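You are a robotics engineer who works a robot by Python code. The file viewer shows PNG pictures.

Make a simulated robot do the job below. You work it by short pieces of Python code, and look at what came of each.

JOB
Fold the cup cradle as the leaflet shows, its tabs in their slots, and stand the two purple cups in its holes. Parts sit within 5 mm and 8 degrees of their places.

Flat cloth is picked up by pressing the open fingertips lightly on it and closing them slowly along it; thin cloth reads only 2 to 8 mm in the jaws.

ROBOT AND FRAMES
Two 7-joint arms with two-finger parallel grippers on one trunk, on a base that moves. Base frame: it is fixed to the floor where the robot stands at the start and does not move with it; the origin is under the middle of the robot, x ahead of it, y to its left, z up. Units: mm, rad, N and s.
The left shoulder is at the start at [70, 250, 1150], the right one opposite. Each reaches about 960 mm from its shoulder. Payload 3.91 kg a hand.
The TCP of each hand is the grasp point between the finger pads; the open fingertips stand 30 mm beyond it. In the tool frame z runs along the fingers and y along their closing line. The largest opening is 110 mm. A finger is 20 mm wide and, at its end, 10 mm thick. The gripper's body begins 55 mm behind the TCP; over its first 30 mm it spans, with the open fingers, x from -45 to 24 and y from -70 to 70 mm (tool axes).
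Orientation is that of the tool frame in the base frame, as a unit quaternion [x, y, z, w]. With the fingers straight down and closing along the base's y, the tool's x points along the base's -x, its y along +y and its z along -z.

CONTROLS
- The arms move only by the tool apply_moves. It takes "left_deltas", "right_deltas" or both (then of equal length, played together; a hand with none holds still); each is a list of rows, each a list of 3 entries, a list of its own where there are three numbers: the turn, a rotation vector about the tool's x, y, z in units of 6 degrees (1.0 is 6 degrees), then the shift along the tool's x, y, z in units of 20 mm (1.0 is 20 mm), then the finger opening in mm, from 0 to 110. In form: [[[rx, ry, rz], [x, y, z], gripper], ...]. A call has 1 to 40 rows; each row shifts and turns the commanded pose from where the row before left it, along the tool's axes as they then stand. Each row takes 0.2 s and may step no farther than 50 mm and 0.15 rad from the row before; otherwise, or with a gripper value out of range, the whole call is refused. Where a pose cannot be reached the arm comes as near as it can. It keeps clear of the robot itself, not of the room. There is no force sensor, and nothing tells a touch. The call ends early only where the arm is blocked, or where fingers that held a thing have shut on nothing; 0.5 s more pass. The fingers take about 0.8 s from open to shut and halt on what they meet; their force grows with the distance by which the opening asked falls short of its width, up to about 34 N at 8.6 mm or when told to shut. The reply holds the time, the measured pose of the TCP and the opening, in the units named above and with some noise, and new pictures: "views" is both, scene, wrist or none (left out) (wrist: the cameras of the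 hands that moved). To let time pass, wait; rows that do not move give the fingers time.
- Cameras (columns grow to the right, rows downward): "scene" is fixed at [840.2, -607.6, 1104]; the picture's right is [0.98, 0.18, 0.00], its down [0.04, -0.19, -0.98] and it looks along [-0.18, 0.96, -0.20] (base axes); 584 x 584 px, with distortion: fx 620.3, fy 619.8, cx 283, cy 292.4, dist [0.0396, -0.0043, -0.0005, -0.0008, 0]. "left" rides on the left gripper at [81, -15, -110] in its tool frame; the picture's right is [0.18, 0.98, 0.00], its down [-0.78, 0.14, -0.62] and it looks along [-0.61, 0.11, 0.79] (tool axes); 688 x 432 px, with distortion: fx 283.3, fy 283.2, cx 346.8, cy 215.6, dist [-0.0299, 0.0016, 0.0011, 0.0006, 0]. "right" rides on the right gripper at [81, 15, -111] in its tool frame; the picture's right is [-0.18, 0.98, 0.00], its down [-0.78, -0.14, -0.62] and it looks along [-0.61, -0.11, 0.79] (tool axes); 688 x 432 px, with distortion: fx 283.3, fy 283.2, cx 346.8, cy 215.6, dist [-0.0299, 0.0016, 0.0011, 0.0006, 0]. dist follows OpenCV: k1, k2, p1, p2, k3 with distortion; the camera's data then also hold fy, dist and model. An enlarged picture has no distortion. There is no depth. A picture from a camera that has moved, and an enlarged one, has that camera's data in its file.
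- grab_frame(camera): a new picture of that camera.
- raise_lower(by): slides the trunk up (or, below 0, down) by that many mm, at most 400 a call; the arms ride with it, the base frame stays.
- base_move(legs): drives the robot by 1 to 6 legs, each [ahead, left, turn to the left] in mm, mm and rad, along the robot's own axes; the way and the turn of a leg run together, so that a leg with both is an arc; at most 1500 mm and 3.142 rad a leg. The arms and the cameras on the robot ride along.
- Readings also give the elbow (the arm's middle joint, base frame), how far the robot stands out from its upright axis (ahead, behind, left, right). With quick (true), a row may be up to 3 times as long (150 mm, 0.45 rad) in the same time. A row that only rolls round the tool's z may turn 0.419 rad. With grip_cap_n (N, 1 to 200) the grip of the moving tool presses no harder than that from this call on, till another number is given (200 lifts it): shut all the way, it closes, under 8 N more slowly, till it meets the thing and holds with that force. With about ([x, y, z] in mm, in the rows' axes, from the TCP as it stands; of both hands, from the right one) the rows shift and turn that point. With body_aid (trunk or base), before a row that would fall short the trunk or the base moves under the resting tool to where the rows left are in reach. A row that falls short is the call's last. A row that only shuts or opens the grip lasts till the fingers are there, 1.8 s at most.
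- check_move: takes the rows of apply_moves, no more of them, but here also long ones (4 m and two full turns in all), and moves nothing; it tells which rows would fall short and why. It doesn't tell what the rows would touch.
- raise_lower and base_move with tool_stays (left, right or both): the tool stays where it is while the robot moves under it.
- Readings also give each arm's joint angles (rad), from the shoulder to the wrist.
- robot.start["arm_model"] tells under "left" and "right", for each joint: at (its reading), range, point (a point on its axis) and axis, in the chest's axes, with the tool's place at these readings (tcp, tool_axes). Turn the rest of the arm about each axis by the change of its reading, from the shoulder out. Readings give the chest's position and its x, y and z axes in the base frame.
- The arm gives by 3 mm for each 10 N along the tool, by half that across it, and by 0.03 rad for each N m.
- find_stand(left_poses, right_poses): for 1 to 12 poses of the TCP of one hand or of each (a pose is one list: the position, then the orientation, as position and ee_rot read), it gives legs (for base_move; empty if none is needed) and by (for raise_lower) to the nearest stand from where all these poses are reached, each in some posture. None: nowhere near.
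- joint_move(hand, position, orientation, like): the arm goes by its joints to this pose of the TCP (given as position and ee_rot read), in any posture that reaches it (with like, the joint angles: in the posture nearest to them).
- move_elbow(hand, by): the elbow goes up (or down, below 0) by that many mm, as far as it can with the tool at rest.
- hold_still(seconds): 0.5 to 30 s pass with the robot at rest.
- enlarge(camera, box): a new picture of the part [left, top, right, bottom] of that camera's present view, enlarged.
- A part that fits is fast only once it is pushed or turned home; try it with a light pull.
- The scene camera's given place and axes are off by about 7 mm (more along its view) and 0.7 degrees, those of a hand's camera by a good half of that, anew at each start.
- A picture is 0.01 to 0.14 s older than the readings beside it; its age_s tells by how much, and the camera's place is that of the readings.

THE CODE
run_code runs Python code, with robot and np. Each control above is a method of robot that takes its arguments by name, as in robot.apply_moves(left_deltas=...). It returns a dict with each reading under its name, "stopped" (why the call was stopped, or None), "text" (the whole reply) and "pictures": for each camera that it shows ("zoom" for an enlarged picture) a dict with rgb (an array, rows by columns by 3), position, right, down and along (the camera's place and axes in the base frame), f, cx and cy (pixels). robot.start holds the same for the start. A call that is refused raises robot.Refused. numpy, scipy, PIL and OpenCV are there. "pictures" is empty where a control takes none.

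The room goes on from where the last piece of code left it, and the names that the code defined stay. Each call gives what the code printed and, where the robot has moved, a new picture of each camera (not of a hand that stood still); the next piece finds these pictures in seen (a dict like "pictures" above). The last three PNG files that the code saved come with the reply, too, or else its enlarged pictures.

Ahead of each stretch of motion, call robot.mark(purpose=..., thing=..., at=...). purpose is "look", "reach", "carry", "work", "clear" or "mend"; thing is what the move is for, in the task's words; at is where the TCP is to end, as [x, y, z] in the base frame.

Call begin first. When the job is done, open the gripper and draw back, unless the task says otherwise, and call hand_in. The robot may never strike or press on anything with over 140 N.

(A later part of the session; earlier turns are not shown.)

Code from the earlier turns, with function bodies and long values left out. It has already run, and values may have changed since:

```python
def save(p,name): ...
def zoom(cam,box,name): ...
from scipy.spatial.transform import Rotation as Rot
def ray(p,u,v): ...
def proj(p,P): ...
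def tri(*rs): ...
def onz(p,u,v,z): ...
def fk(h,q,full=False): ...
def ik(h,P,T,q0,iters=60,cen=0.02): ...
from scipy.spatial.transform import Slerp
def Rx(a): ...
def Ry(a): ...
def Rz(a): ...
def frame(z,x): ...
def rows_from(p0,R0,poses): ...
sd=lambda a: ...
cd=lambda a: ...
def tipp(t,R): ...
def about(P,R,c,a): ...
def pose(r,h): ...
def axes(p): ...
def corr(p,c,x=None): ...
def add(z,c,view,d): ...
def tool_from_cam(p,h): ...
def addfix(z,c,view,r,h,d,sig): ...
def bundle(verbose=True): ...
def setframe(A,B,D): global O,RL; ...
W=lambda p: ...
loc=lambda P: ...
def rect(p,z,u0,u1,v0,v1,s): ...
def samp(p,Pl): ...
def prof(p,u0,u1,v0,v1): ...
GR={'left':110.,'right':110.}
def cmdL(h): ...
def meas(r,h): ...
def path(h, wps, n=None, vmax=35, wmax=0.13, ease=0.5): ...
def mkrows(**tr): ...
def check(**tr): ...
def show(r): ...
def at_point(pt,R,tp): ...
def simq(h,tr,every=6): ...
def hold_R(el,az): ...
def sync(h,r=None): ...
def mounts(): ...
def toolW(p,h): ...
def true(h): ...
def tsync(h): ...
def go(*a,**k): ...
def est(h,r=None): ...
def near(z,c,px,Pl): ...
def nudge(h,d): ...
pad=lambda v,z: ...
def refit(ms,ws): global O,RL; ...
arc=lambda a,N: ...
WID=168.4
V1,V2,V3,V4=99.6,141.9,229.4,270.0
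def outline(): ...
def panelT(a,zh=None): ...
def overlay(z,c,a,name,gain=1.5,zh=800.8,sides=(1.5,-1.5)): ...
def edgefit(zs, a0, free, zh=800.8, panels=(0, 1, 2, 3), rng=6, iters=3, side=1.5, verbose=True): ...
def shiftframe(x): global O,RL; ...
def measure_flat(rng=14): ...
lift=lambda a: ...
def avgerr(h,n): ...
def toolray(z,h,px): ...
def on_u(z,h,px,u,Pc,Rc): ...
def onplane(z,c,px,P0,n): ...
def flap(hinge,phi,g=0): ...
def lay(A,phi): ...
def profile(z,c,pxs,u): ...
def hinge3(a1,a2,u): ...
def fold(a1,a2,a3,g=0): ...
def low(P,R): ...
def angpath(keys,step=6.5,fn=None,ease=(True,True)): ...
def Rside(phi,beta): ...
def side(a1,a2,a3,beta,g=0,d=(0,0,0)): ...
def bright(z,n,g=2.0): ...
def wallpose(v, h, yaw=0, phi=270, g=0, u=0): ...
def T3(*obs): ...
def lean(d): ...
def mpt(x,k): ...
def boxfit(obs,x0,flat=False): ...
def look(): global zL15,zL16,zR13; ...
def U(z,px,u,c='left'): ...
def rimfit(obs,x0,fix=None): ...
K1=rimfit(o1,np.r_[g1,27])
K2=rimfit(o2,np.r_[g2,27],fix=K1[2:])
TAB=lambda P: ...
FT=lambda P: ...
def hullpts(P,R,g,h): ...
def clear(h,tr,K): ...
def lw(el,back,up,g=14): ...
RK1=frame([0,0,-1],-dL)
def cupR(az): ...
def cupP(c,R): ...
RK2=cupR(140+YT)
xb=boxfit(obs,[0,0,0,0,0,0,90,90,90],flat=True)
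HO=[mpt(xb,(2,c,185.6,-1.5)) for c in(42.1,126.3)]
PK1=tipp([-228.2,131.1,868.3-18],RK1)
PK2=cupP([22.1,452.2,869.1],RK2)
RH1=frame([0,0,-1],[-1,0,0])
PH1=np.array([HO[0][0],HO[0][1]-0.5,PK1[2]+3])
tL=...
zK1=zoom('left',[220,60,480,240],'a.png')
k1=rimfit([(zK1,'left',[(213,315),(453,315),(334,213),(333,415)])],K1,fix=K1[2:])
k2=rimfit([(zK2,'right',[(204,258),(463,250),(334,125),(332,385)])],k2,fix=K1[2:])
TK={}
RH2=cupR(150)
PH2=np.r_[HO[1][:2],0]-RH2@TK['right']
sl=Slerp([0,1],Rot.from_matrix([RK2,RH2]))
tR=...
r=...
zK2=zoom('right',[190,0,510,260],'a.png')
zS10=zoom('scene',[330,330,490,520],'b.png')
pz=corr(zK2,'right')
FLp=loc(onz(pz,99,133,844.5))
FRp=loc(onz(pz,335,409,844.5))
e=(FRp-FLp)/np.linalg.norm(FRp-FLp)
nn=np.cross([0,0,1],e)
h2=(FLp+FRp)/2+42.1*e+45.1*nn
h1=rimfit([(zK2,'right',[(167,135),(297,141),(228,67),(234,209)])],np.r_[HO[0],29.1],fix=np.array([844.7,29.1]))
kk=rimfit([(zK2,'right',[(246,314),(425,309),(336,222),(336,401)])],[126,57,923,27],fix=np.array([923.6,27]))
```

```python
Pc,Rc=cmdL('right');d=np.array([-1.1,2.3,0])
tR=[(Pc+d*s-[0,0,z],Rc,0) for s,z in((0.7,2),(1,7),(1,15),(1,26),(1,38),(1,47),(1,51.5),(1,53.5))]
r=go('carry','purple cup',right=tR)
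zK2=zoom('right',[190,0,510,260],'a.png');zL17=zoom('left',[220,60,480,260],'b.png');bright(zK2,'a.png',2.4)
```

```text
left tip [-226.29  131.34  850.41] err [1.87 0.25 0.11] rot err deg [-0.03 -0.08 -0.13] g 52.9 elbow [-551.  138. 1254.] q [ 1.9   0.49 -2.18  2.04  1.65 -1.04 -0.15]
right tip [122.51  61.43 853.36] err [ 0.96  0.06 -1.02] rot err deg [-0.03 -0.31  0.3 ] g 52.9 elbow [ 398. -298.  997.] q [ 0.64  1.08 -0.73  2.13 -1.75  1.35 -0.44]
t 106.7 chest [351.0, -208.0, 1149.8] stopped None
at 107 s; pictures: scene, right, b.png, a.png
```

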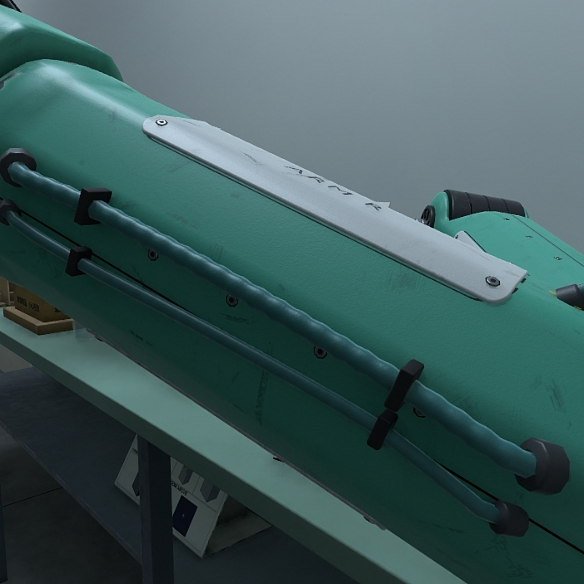

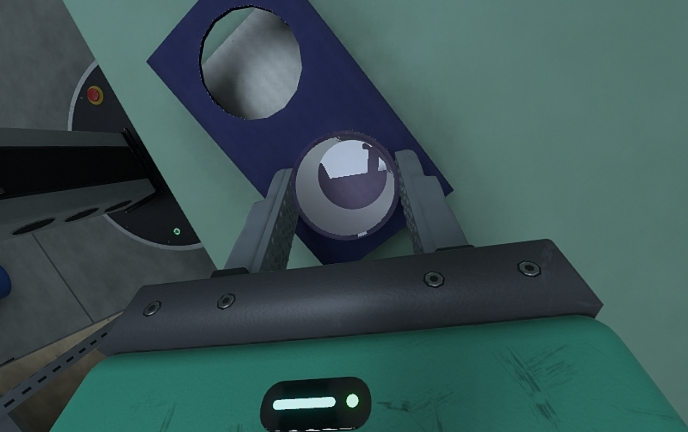

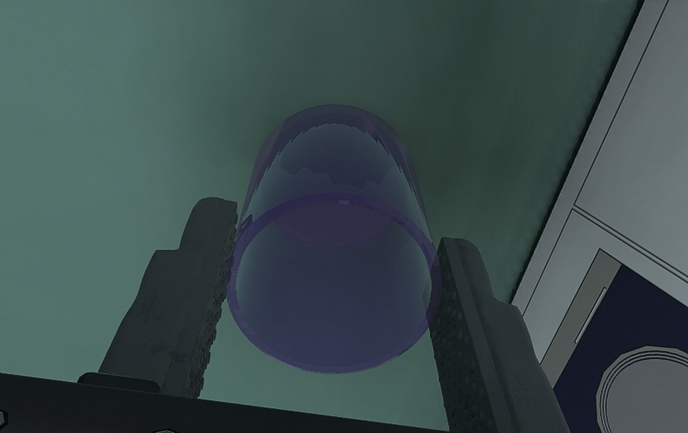

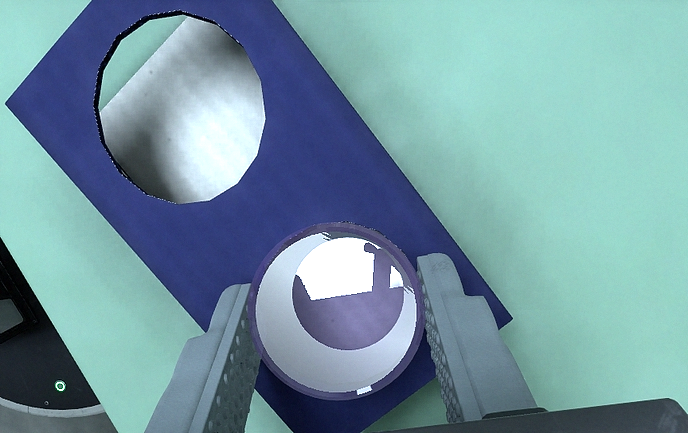

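```python
Pc,Rc=cmdL('right');GR['right']=72
tR=path('right',[(Pc-30*Rc[:,2],Rc,72),(Pc+[120,70,170],Rc,72)],vmax=28)
PH1=np.array([42.2-0.3-1.0,56.0-0.8,PK1[2]+3])
tL=path('left',[(PK1+[4,-3,22],RK1,0),(PK1+[90,-35,66],Slerp([0,1],Rot.from_matrix([RK1,RH1]))(0.4).as_matrix(),0),(PH1+[-35,6,64],RH1,0),(PH1+[0,0,51],RH1,0)],vmax=34)
simq('right',tR,20)
if check(left=tL,right=tR):
    r=go('clear','purple cup',right=[(Pc,Rc,72)])
    robot.mark(purpose='carry',thing='purple cup',at=W(tL[-1][0]).tolist())
    r=go(left=tL,right=tR)
zK1=zoom('left',[200,20,500,250],'a.png');zS10=zoom('scene',[265,310,465,510],'b.png')
bright(zK1,'a.png',2.4);bright(zS10,'b.png')
```

```text
10 [ 1.07  1.05 -0.69  1.74 -1.47  1.69 -0.64] 0.0 [ 408. -237. 1062.]
left_deltas 12 max step 34.9 0.028
right_deltas 12 max step 27.9 0.0
every row is in reach
left tip [-226.29  131.32  850.31] err [1.87 0.24 0.01] rot err deg [-0.04 -0.07 -0.13] g 52.9 elbow [-551.  138. 1254.] q [ 1.9   0.49 -2.18  2.04  1.65 -1.04 -0.15]
right tip [122.52  61.6  853.27] err [ 1.    0.25 -1.11] rot err deg [-0.08 -0.25  0.31] g 72.4 elbow [ 398. -298.  997.] q [ 0.64  1.08 -0.73  2.13 -1.75  1.35 -0.44]
t 107.2 chest [350.9, -208.0, 1149.8] stopped None
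left tip [ 43.31  54.1  903.54] err [ 2.4  -1.18 -0.76] rot err deg [ 0.16 -0.   -0.08] g 52.9 elbow [-296.  110. 1263.] q [ 1.89 -0.15 -1.95  1.56  1.91 -1.17  0.23]
right tip [ 241.69  131.89 1023.38] err [ 0.15  0.54 -1.  ] rot err deg [-0.09 -0.3   0.26] g 72.4 elbow [ 404. -234. 1050.] q [ 1.03  1.03 -0.62  1.76 -1.49  1.73 -0.64]
t 110.1 chest [351.5, -209.4, 1149.6] stopped None
at 110 s; pictures: scene, right, left, a.png, b.png
```

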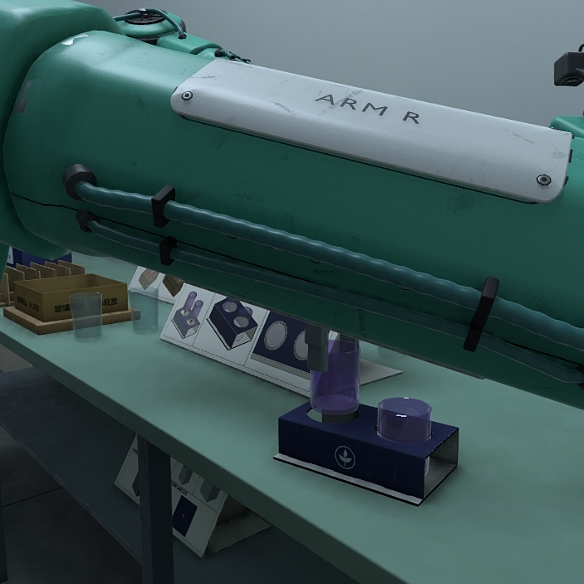

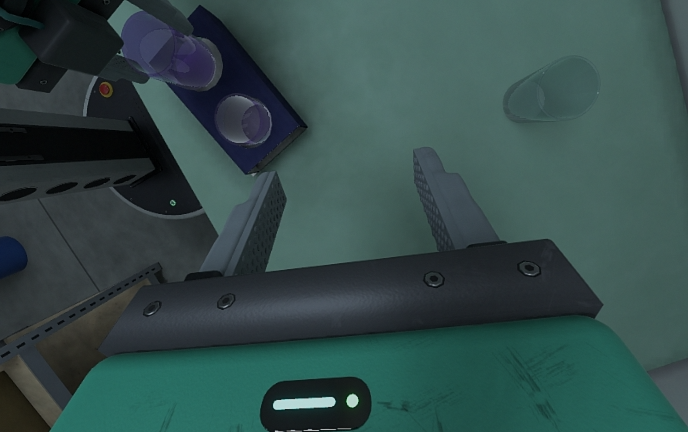

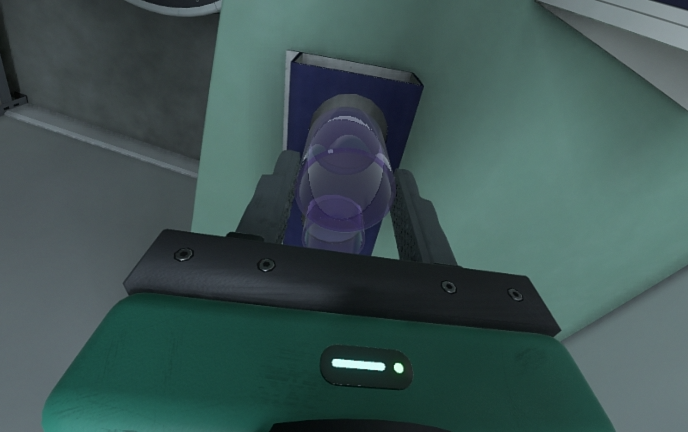

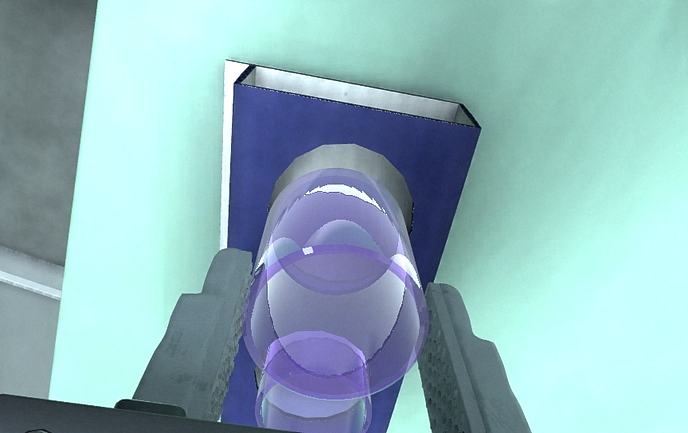

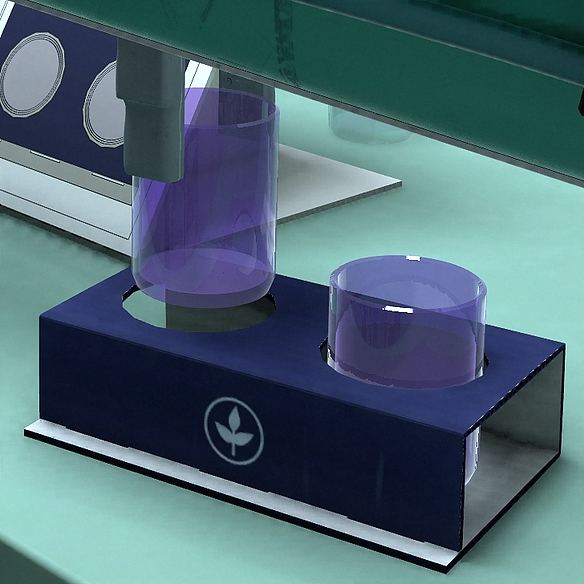

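```python
pz=corr(zK1,'left');FLp=loc(onz(pz,234,83,844.5));BLp=loc(onz(pz,481,128,844.5));nn=(BLp-FLp)/np.linalg.norm(BLp-FLp);e=np.cross(nn,[0,0,1])
hA=(FLp+BLp)/2+42.1*e;print(FLp,BLp,np.linalg.norm(BLp-FLp),hA)
h1=rimfit([(zK1,'left',[(271,195),(413,205),(324,144),(353,144),(297,155),(382,155),(279,176),(402,177)])],np.r_[HO[0],29.2],fix=np.array([844.7,29.2]))
kk=rimfit([(zK1,'left',[(243,322),(429,323),(337,243),(336,399)])],[42,55,920.6,27],fix=np.array([920.6,27]))
d=(hA+h1[:3])/2-kk[:3];d[2]=0;print(d)
if np.linalg.norm(d)<5:
    Pc,Rc=cmdL('left')
    tL=[(Pc+d*s-[0,0,z],Rc,0) for s,z in((0.7,2),(1,6),(1,14),(1,25),(1,36),(1,44.5),(1,49),(1,51))]
    r=go('carry','purple cup',left=tL)
zK1=zoom('left',[200,20,500,250],'a.png');zS10=zoom('scene',[265,310,465,510],'b.png')
bright(zK1,'a.png',2.4);bright(zS10,'b.png')
```

```text
[ -0.21  10.53 844.5 ] [ -1.75  98.8  844.5 ] 88.2838487117792 [ 41.11  55.4  844.5 ]
[ 40.92  55.21 844.68  29.18] res 0.54
[ 43.35  53.88 920.54  26.95] res 0.37
[-2.34  1.43  0.  ]
left tip [ 39.06  56.4  854.13] err [ 0.5  -0.33  0.83] rot err deg [ 0.2   0.02 -0.14] g 52.9 elbow [-290.  114. 1239.] q [ 1.82 -0.17 -2.02  1.55  1.85 -1.1   0.24]
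right tip [ 241.7   131.94 1023.18] err [ 0.15  0.58 -1.2 ] rot err deg [-0.07 -0.3   0.24] g 72.4 elbow [ 404. -234. 1050.] q [ 1.03  1.03 -0.62  1.76 -1.49  1.73 -0.64]
t 112.6 chest [351.1, -208.7, 1147.9] stopped None
at 113 s; pictures: scene, left, a.png, b.png
```

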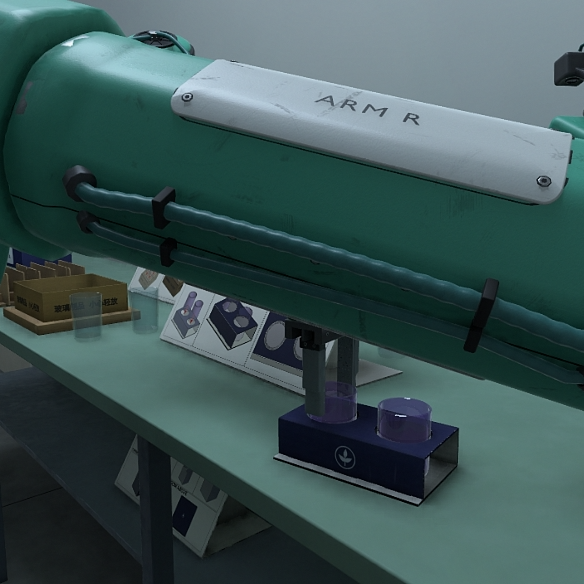

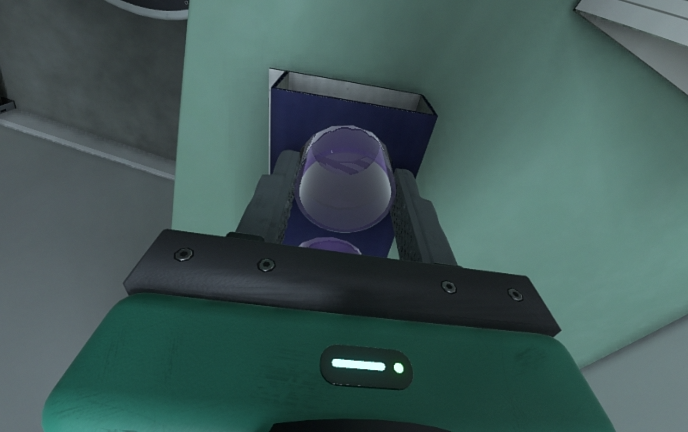

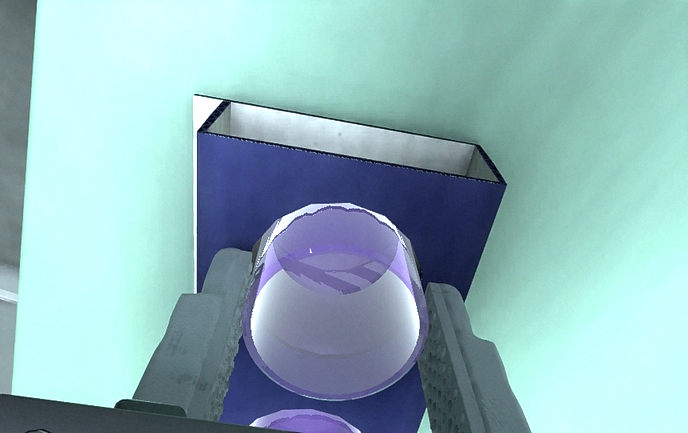

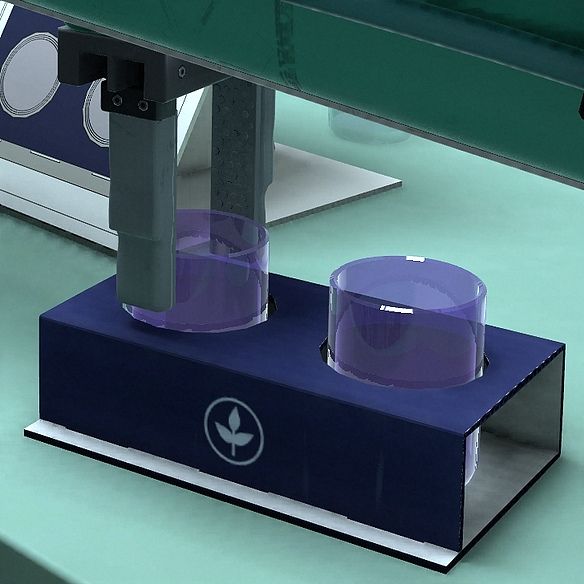

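```python
Pc,Rc=cmdL('left');GR['left']=76
tL=[(Pc,Rc,76)]+path('left',[(Pc+[0,0,32],Rc,76),(Pc+[-80,-10,150],Rc,76)],vmax=32)
if check(left=tL): r=go('clear','purple cup',left=tL)
zS10=zoom('scene',[265,330,465,520],'a.png');zK1=zoom('left',[250,50,450,220],'b.png');zK2=zoom('right',[120,0,340,190],'c.png')
bright(zS10,'a.png');bright(zK1,'b.png');bright(zK2,'c.png')
```

```text
left_deltas 9 max step 31.0 0.0
every row is in reach
left tip [ -42.34   46.46 1003.2 ] err [-0.93 -0.28 -0.1 ] rot err deg [ 0.22 -0.03 -0.18] g 75.9 elbow [-395.  110. 1333.] q [ 2.06  0.08 -1.85  1.82  2.   -1.25  0.24]
right tip [ 241.84  131.85 1023.27] err [ 0.3   0.48 -1.11] rot err deg [-0.05 -0.29  0.25] g 72.4 elbow [ 404. -234. 1050.] q [ 1.03  1.03 -0.62  1.76 -1.49  1.73 -0.64]
t 115.1 chest [350.6, -208.6, 1148.2] stopped None
at 115 s; pictures: scene, left, a.png, b.png, c.png
```

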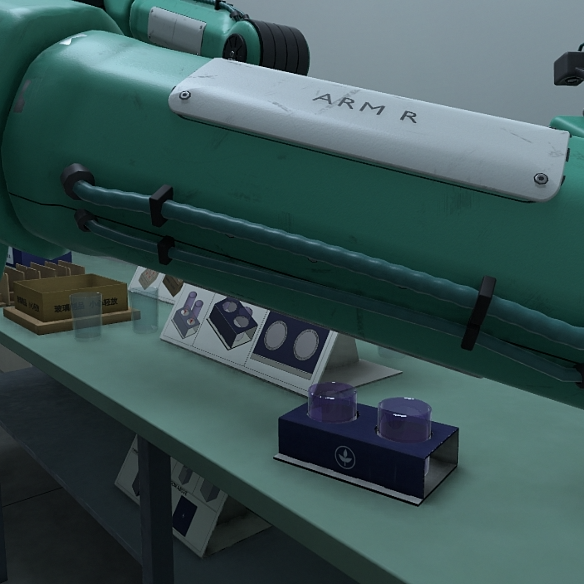

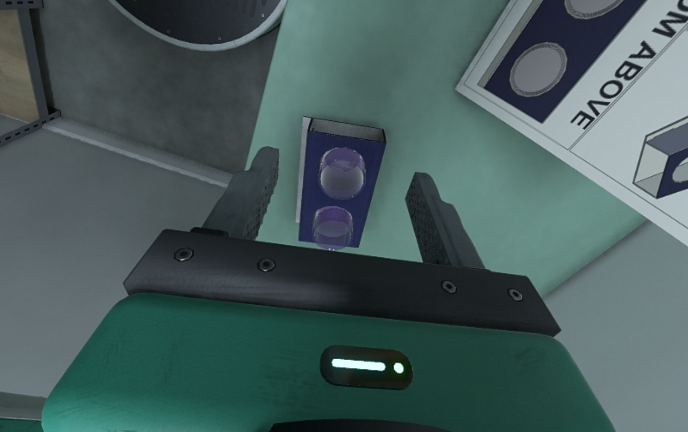

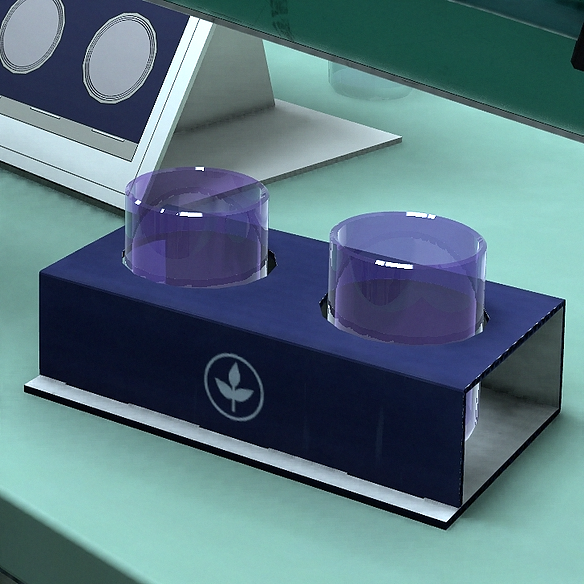

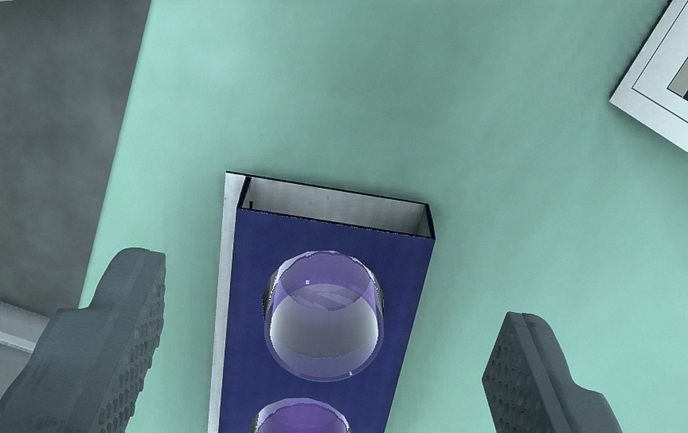

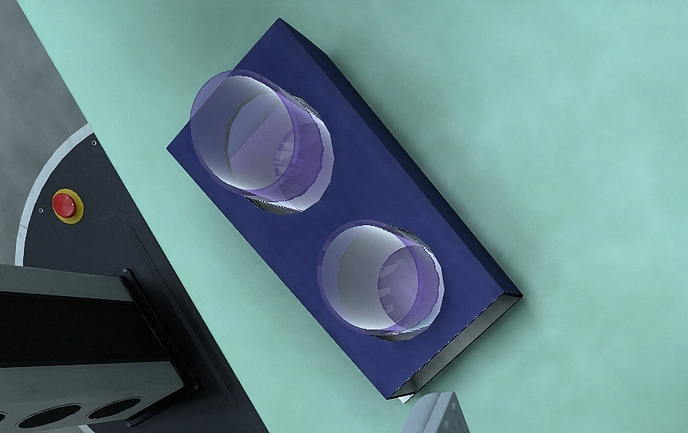

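```python
obs=[(zS10,'scene',k,px) for k,px in((('h',3,0),(39,272)),(('h',3,WID),(465,389)),(('h',2,WID),(566,299)),(('h',1,WID),(561,411)),((0,WID,0,-1.5),(445,530)),((0,0,0,1.5),(23,385)),((3,WID,V4,-1.5),(459,507)))]
obs+=[(zK1,'left',k,px) for k,px in((('h',3,0),(237,208)),(('h',2,0),(435,238)),(('h',1,0),(430,204)),((0,0,0,1.5),(225,173)))]
obs+=[(zK2,'right',k,px) for k,px in((('h',3,0),(165,148)),(('h',2,0),(279,18)),(('h',3,WID),(389,399)),(('h',2,WID),(505,292)),(('h',1,WID),(523,296)),((0,WID,0,1.5),(404,404)))]
xb=boxfit(obs,xb[:9],flat=True);HO=[mpt(xb,(2,c,185.6,-1.5)) for c in(42.1,126.3)];print(HO)
a=rimfit([(zS10,'scene',[(125,192),(269,192),(197,166),(195,218)]),(zK1,'left',[(265,328),(383,332),(324,382)]),(zK2,'right',[(190,118),(300,150),(233,69)])],[41,56,870,27])
b=rimfit([(zS10,'scene',[(330,236),(487,246),(405,211),(408,270)]),(zK2,'right',[(316,270),(428,283),(366,219)])],[126,58,870,27])
z=zoom('scene',[345,460,445,520],'a.png');bright(z,'a.png',2.2)
```

```text
pos [ 0.76  1.1  -0.  ] rot [-0.   -0.    0.96] folds [91.4  88.76 91.93] offs [-1.15  0.24 -0.81 -0.12  0.26 -0.78] max res 4.0
[array([ 41.93,  56.66, 844.46]), array([126.12,  58.08, 844.46])]
[ 40.02  57.48 869.77  27.03] res 1.16
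[126.45  59.93 870.1   27.64] res 1.09
at 115 s; pictures: a.png
```

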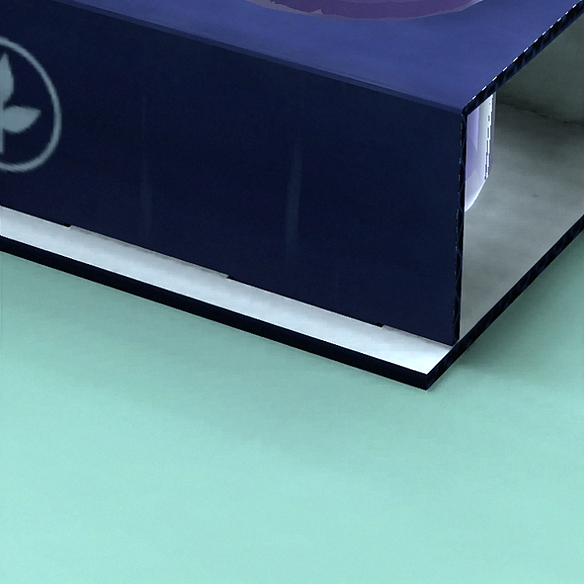

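Request:
hand_in()

```text
Handed in.
```

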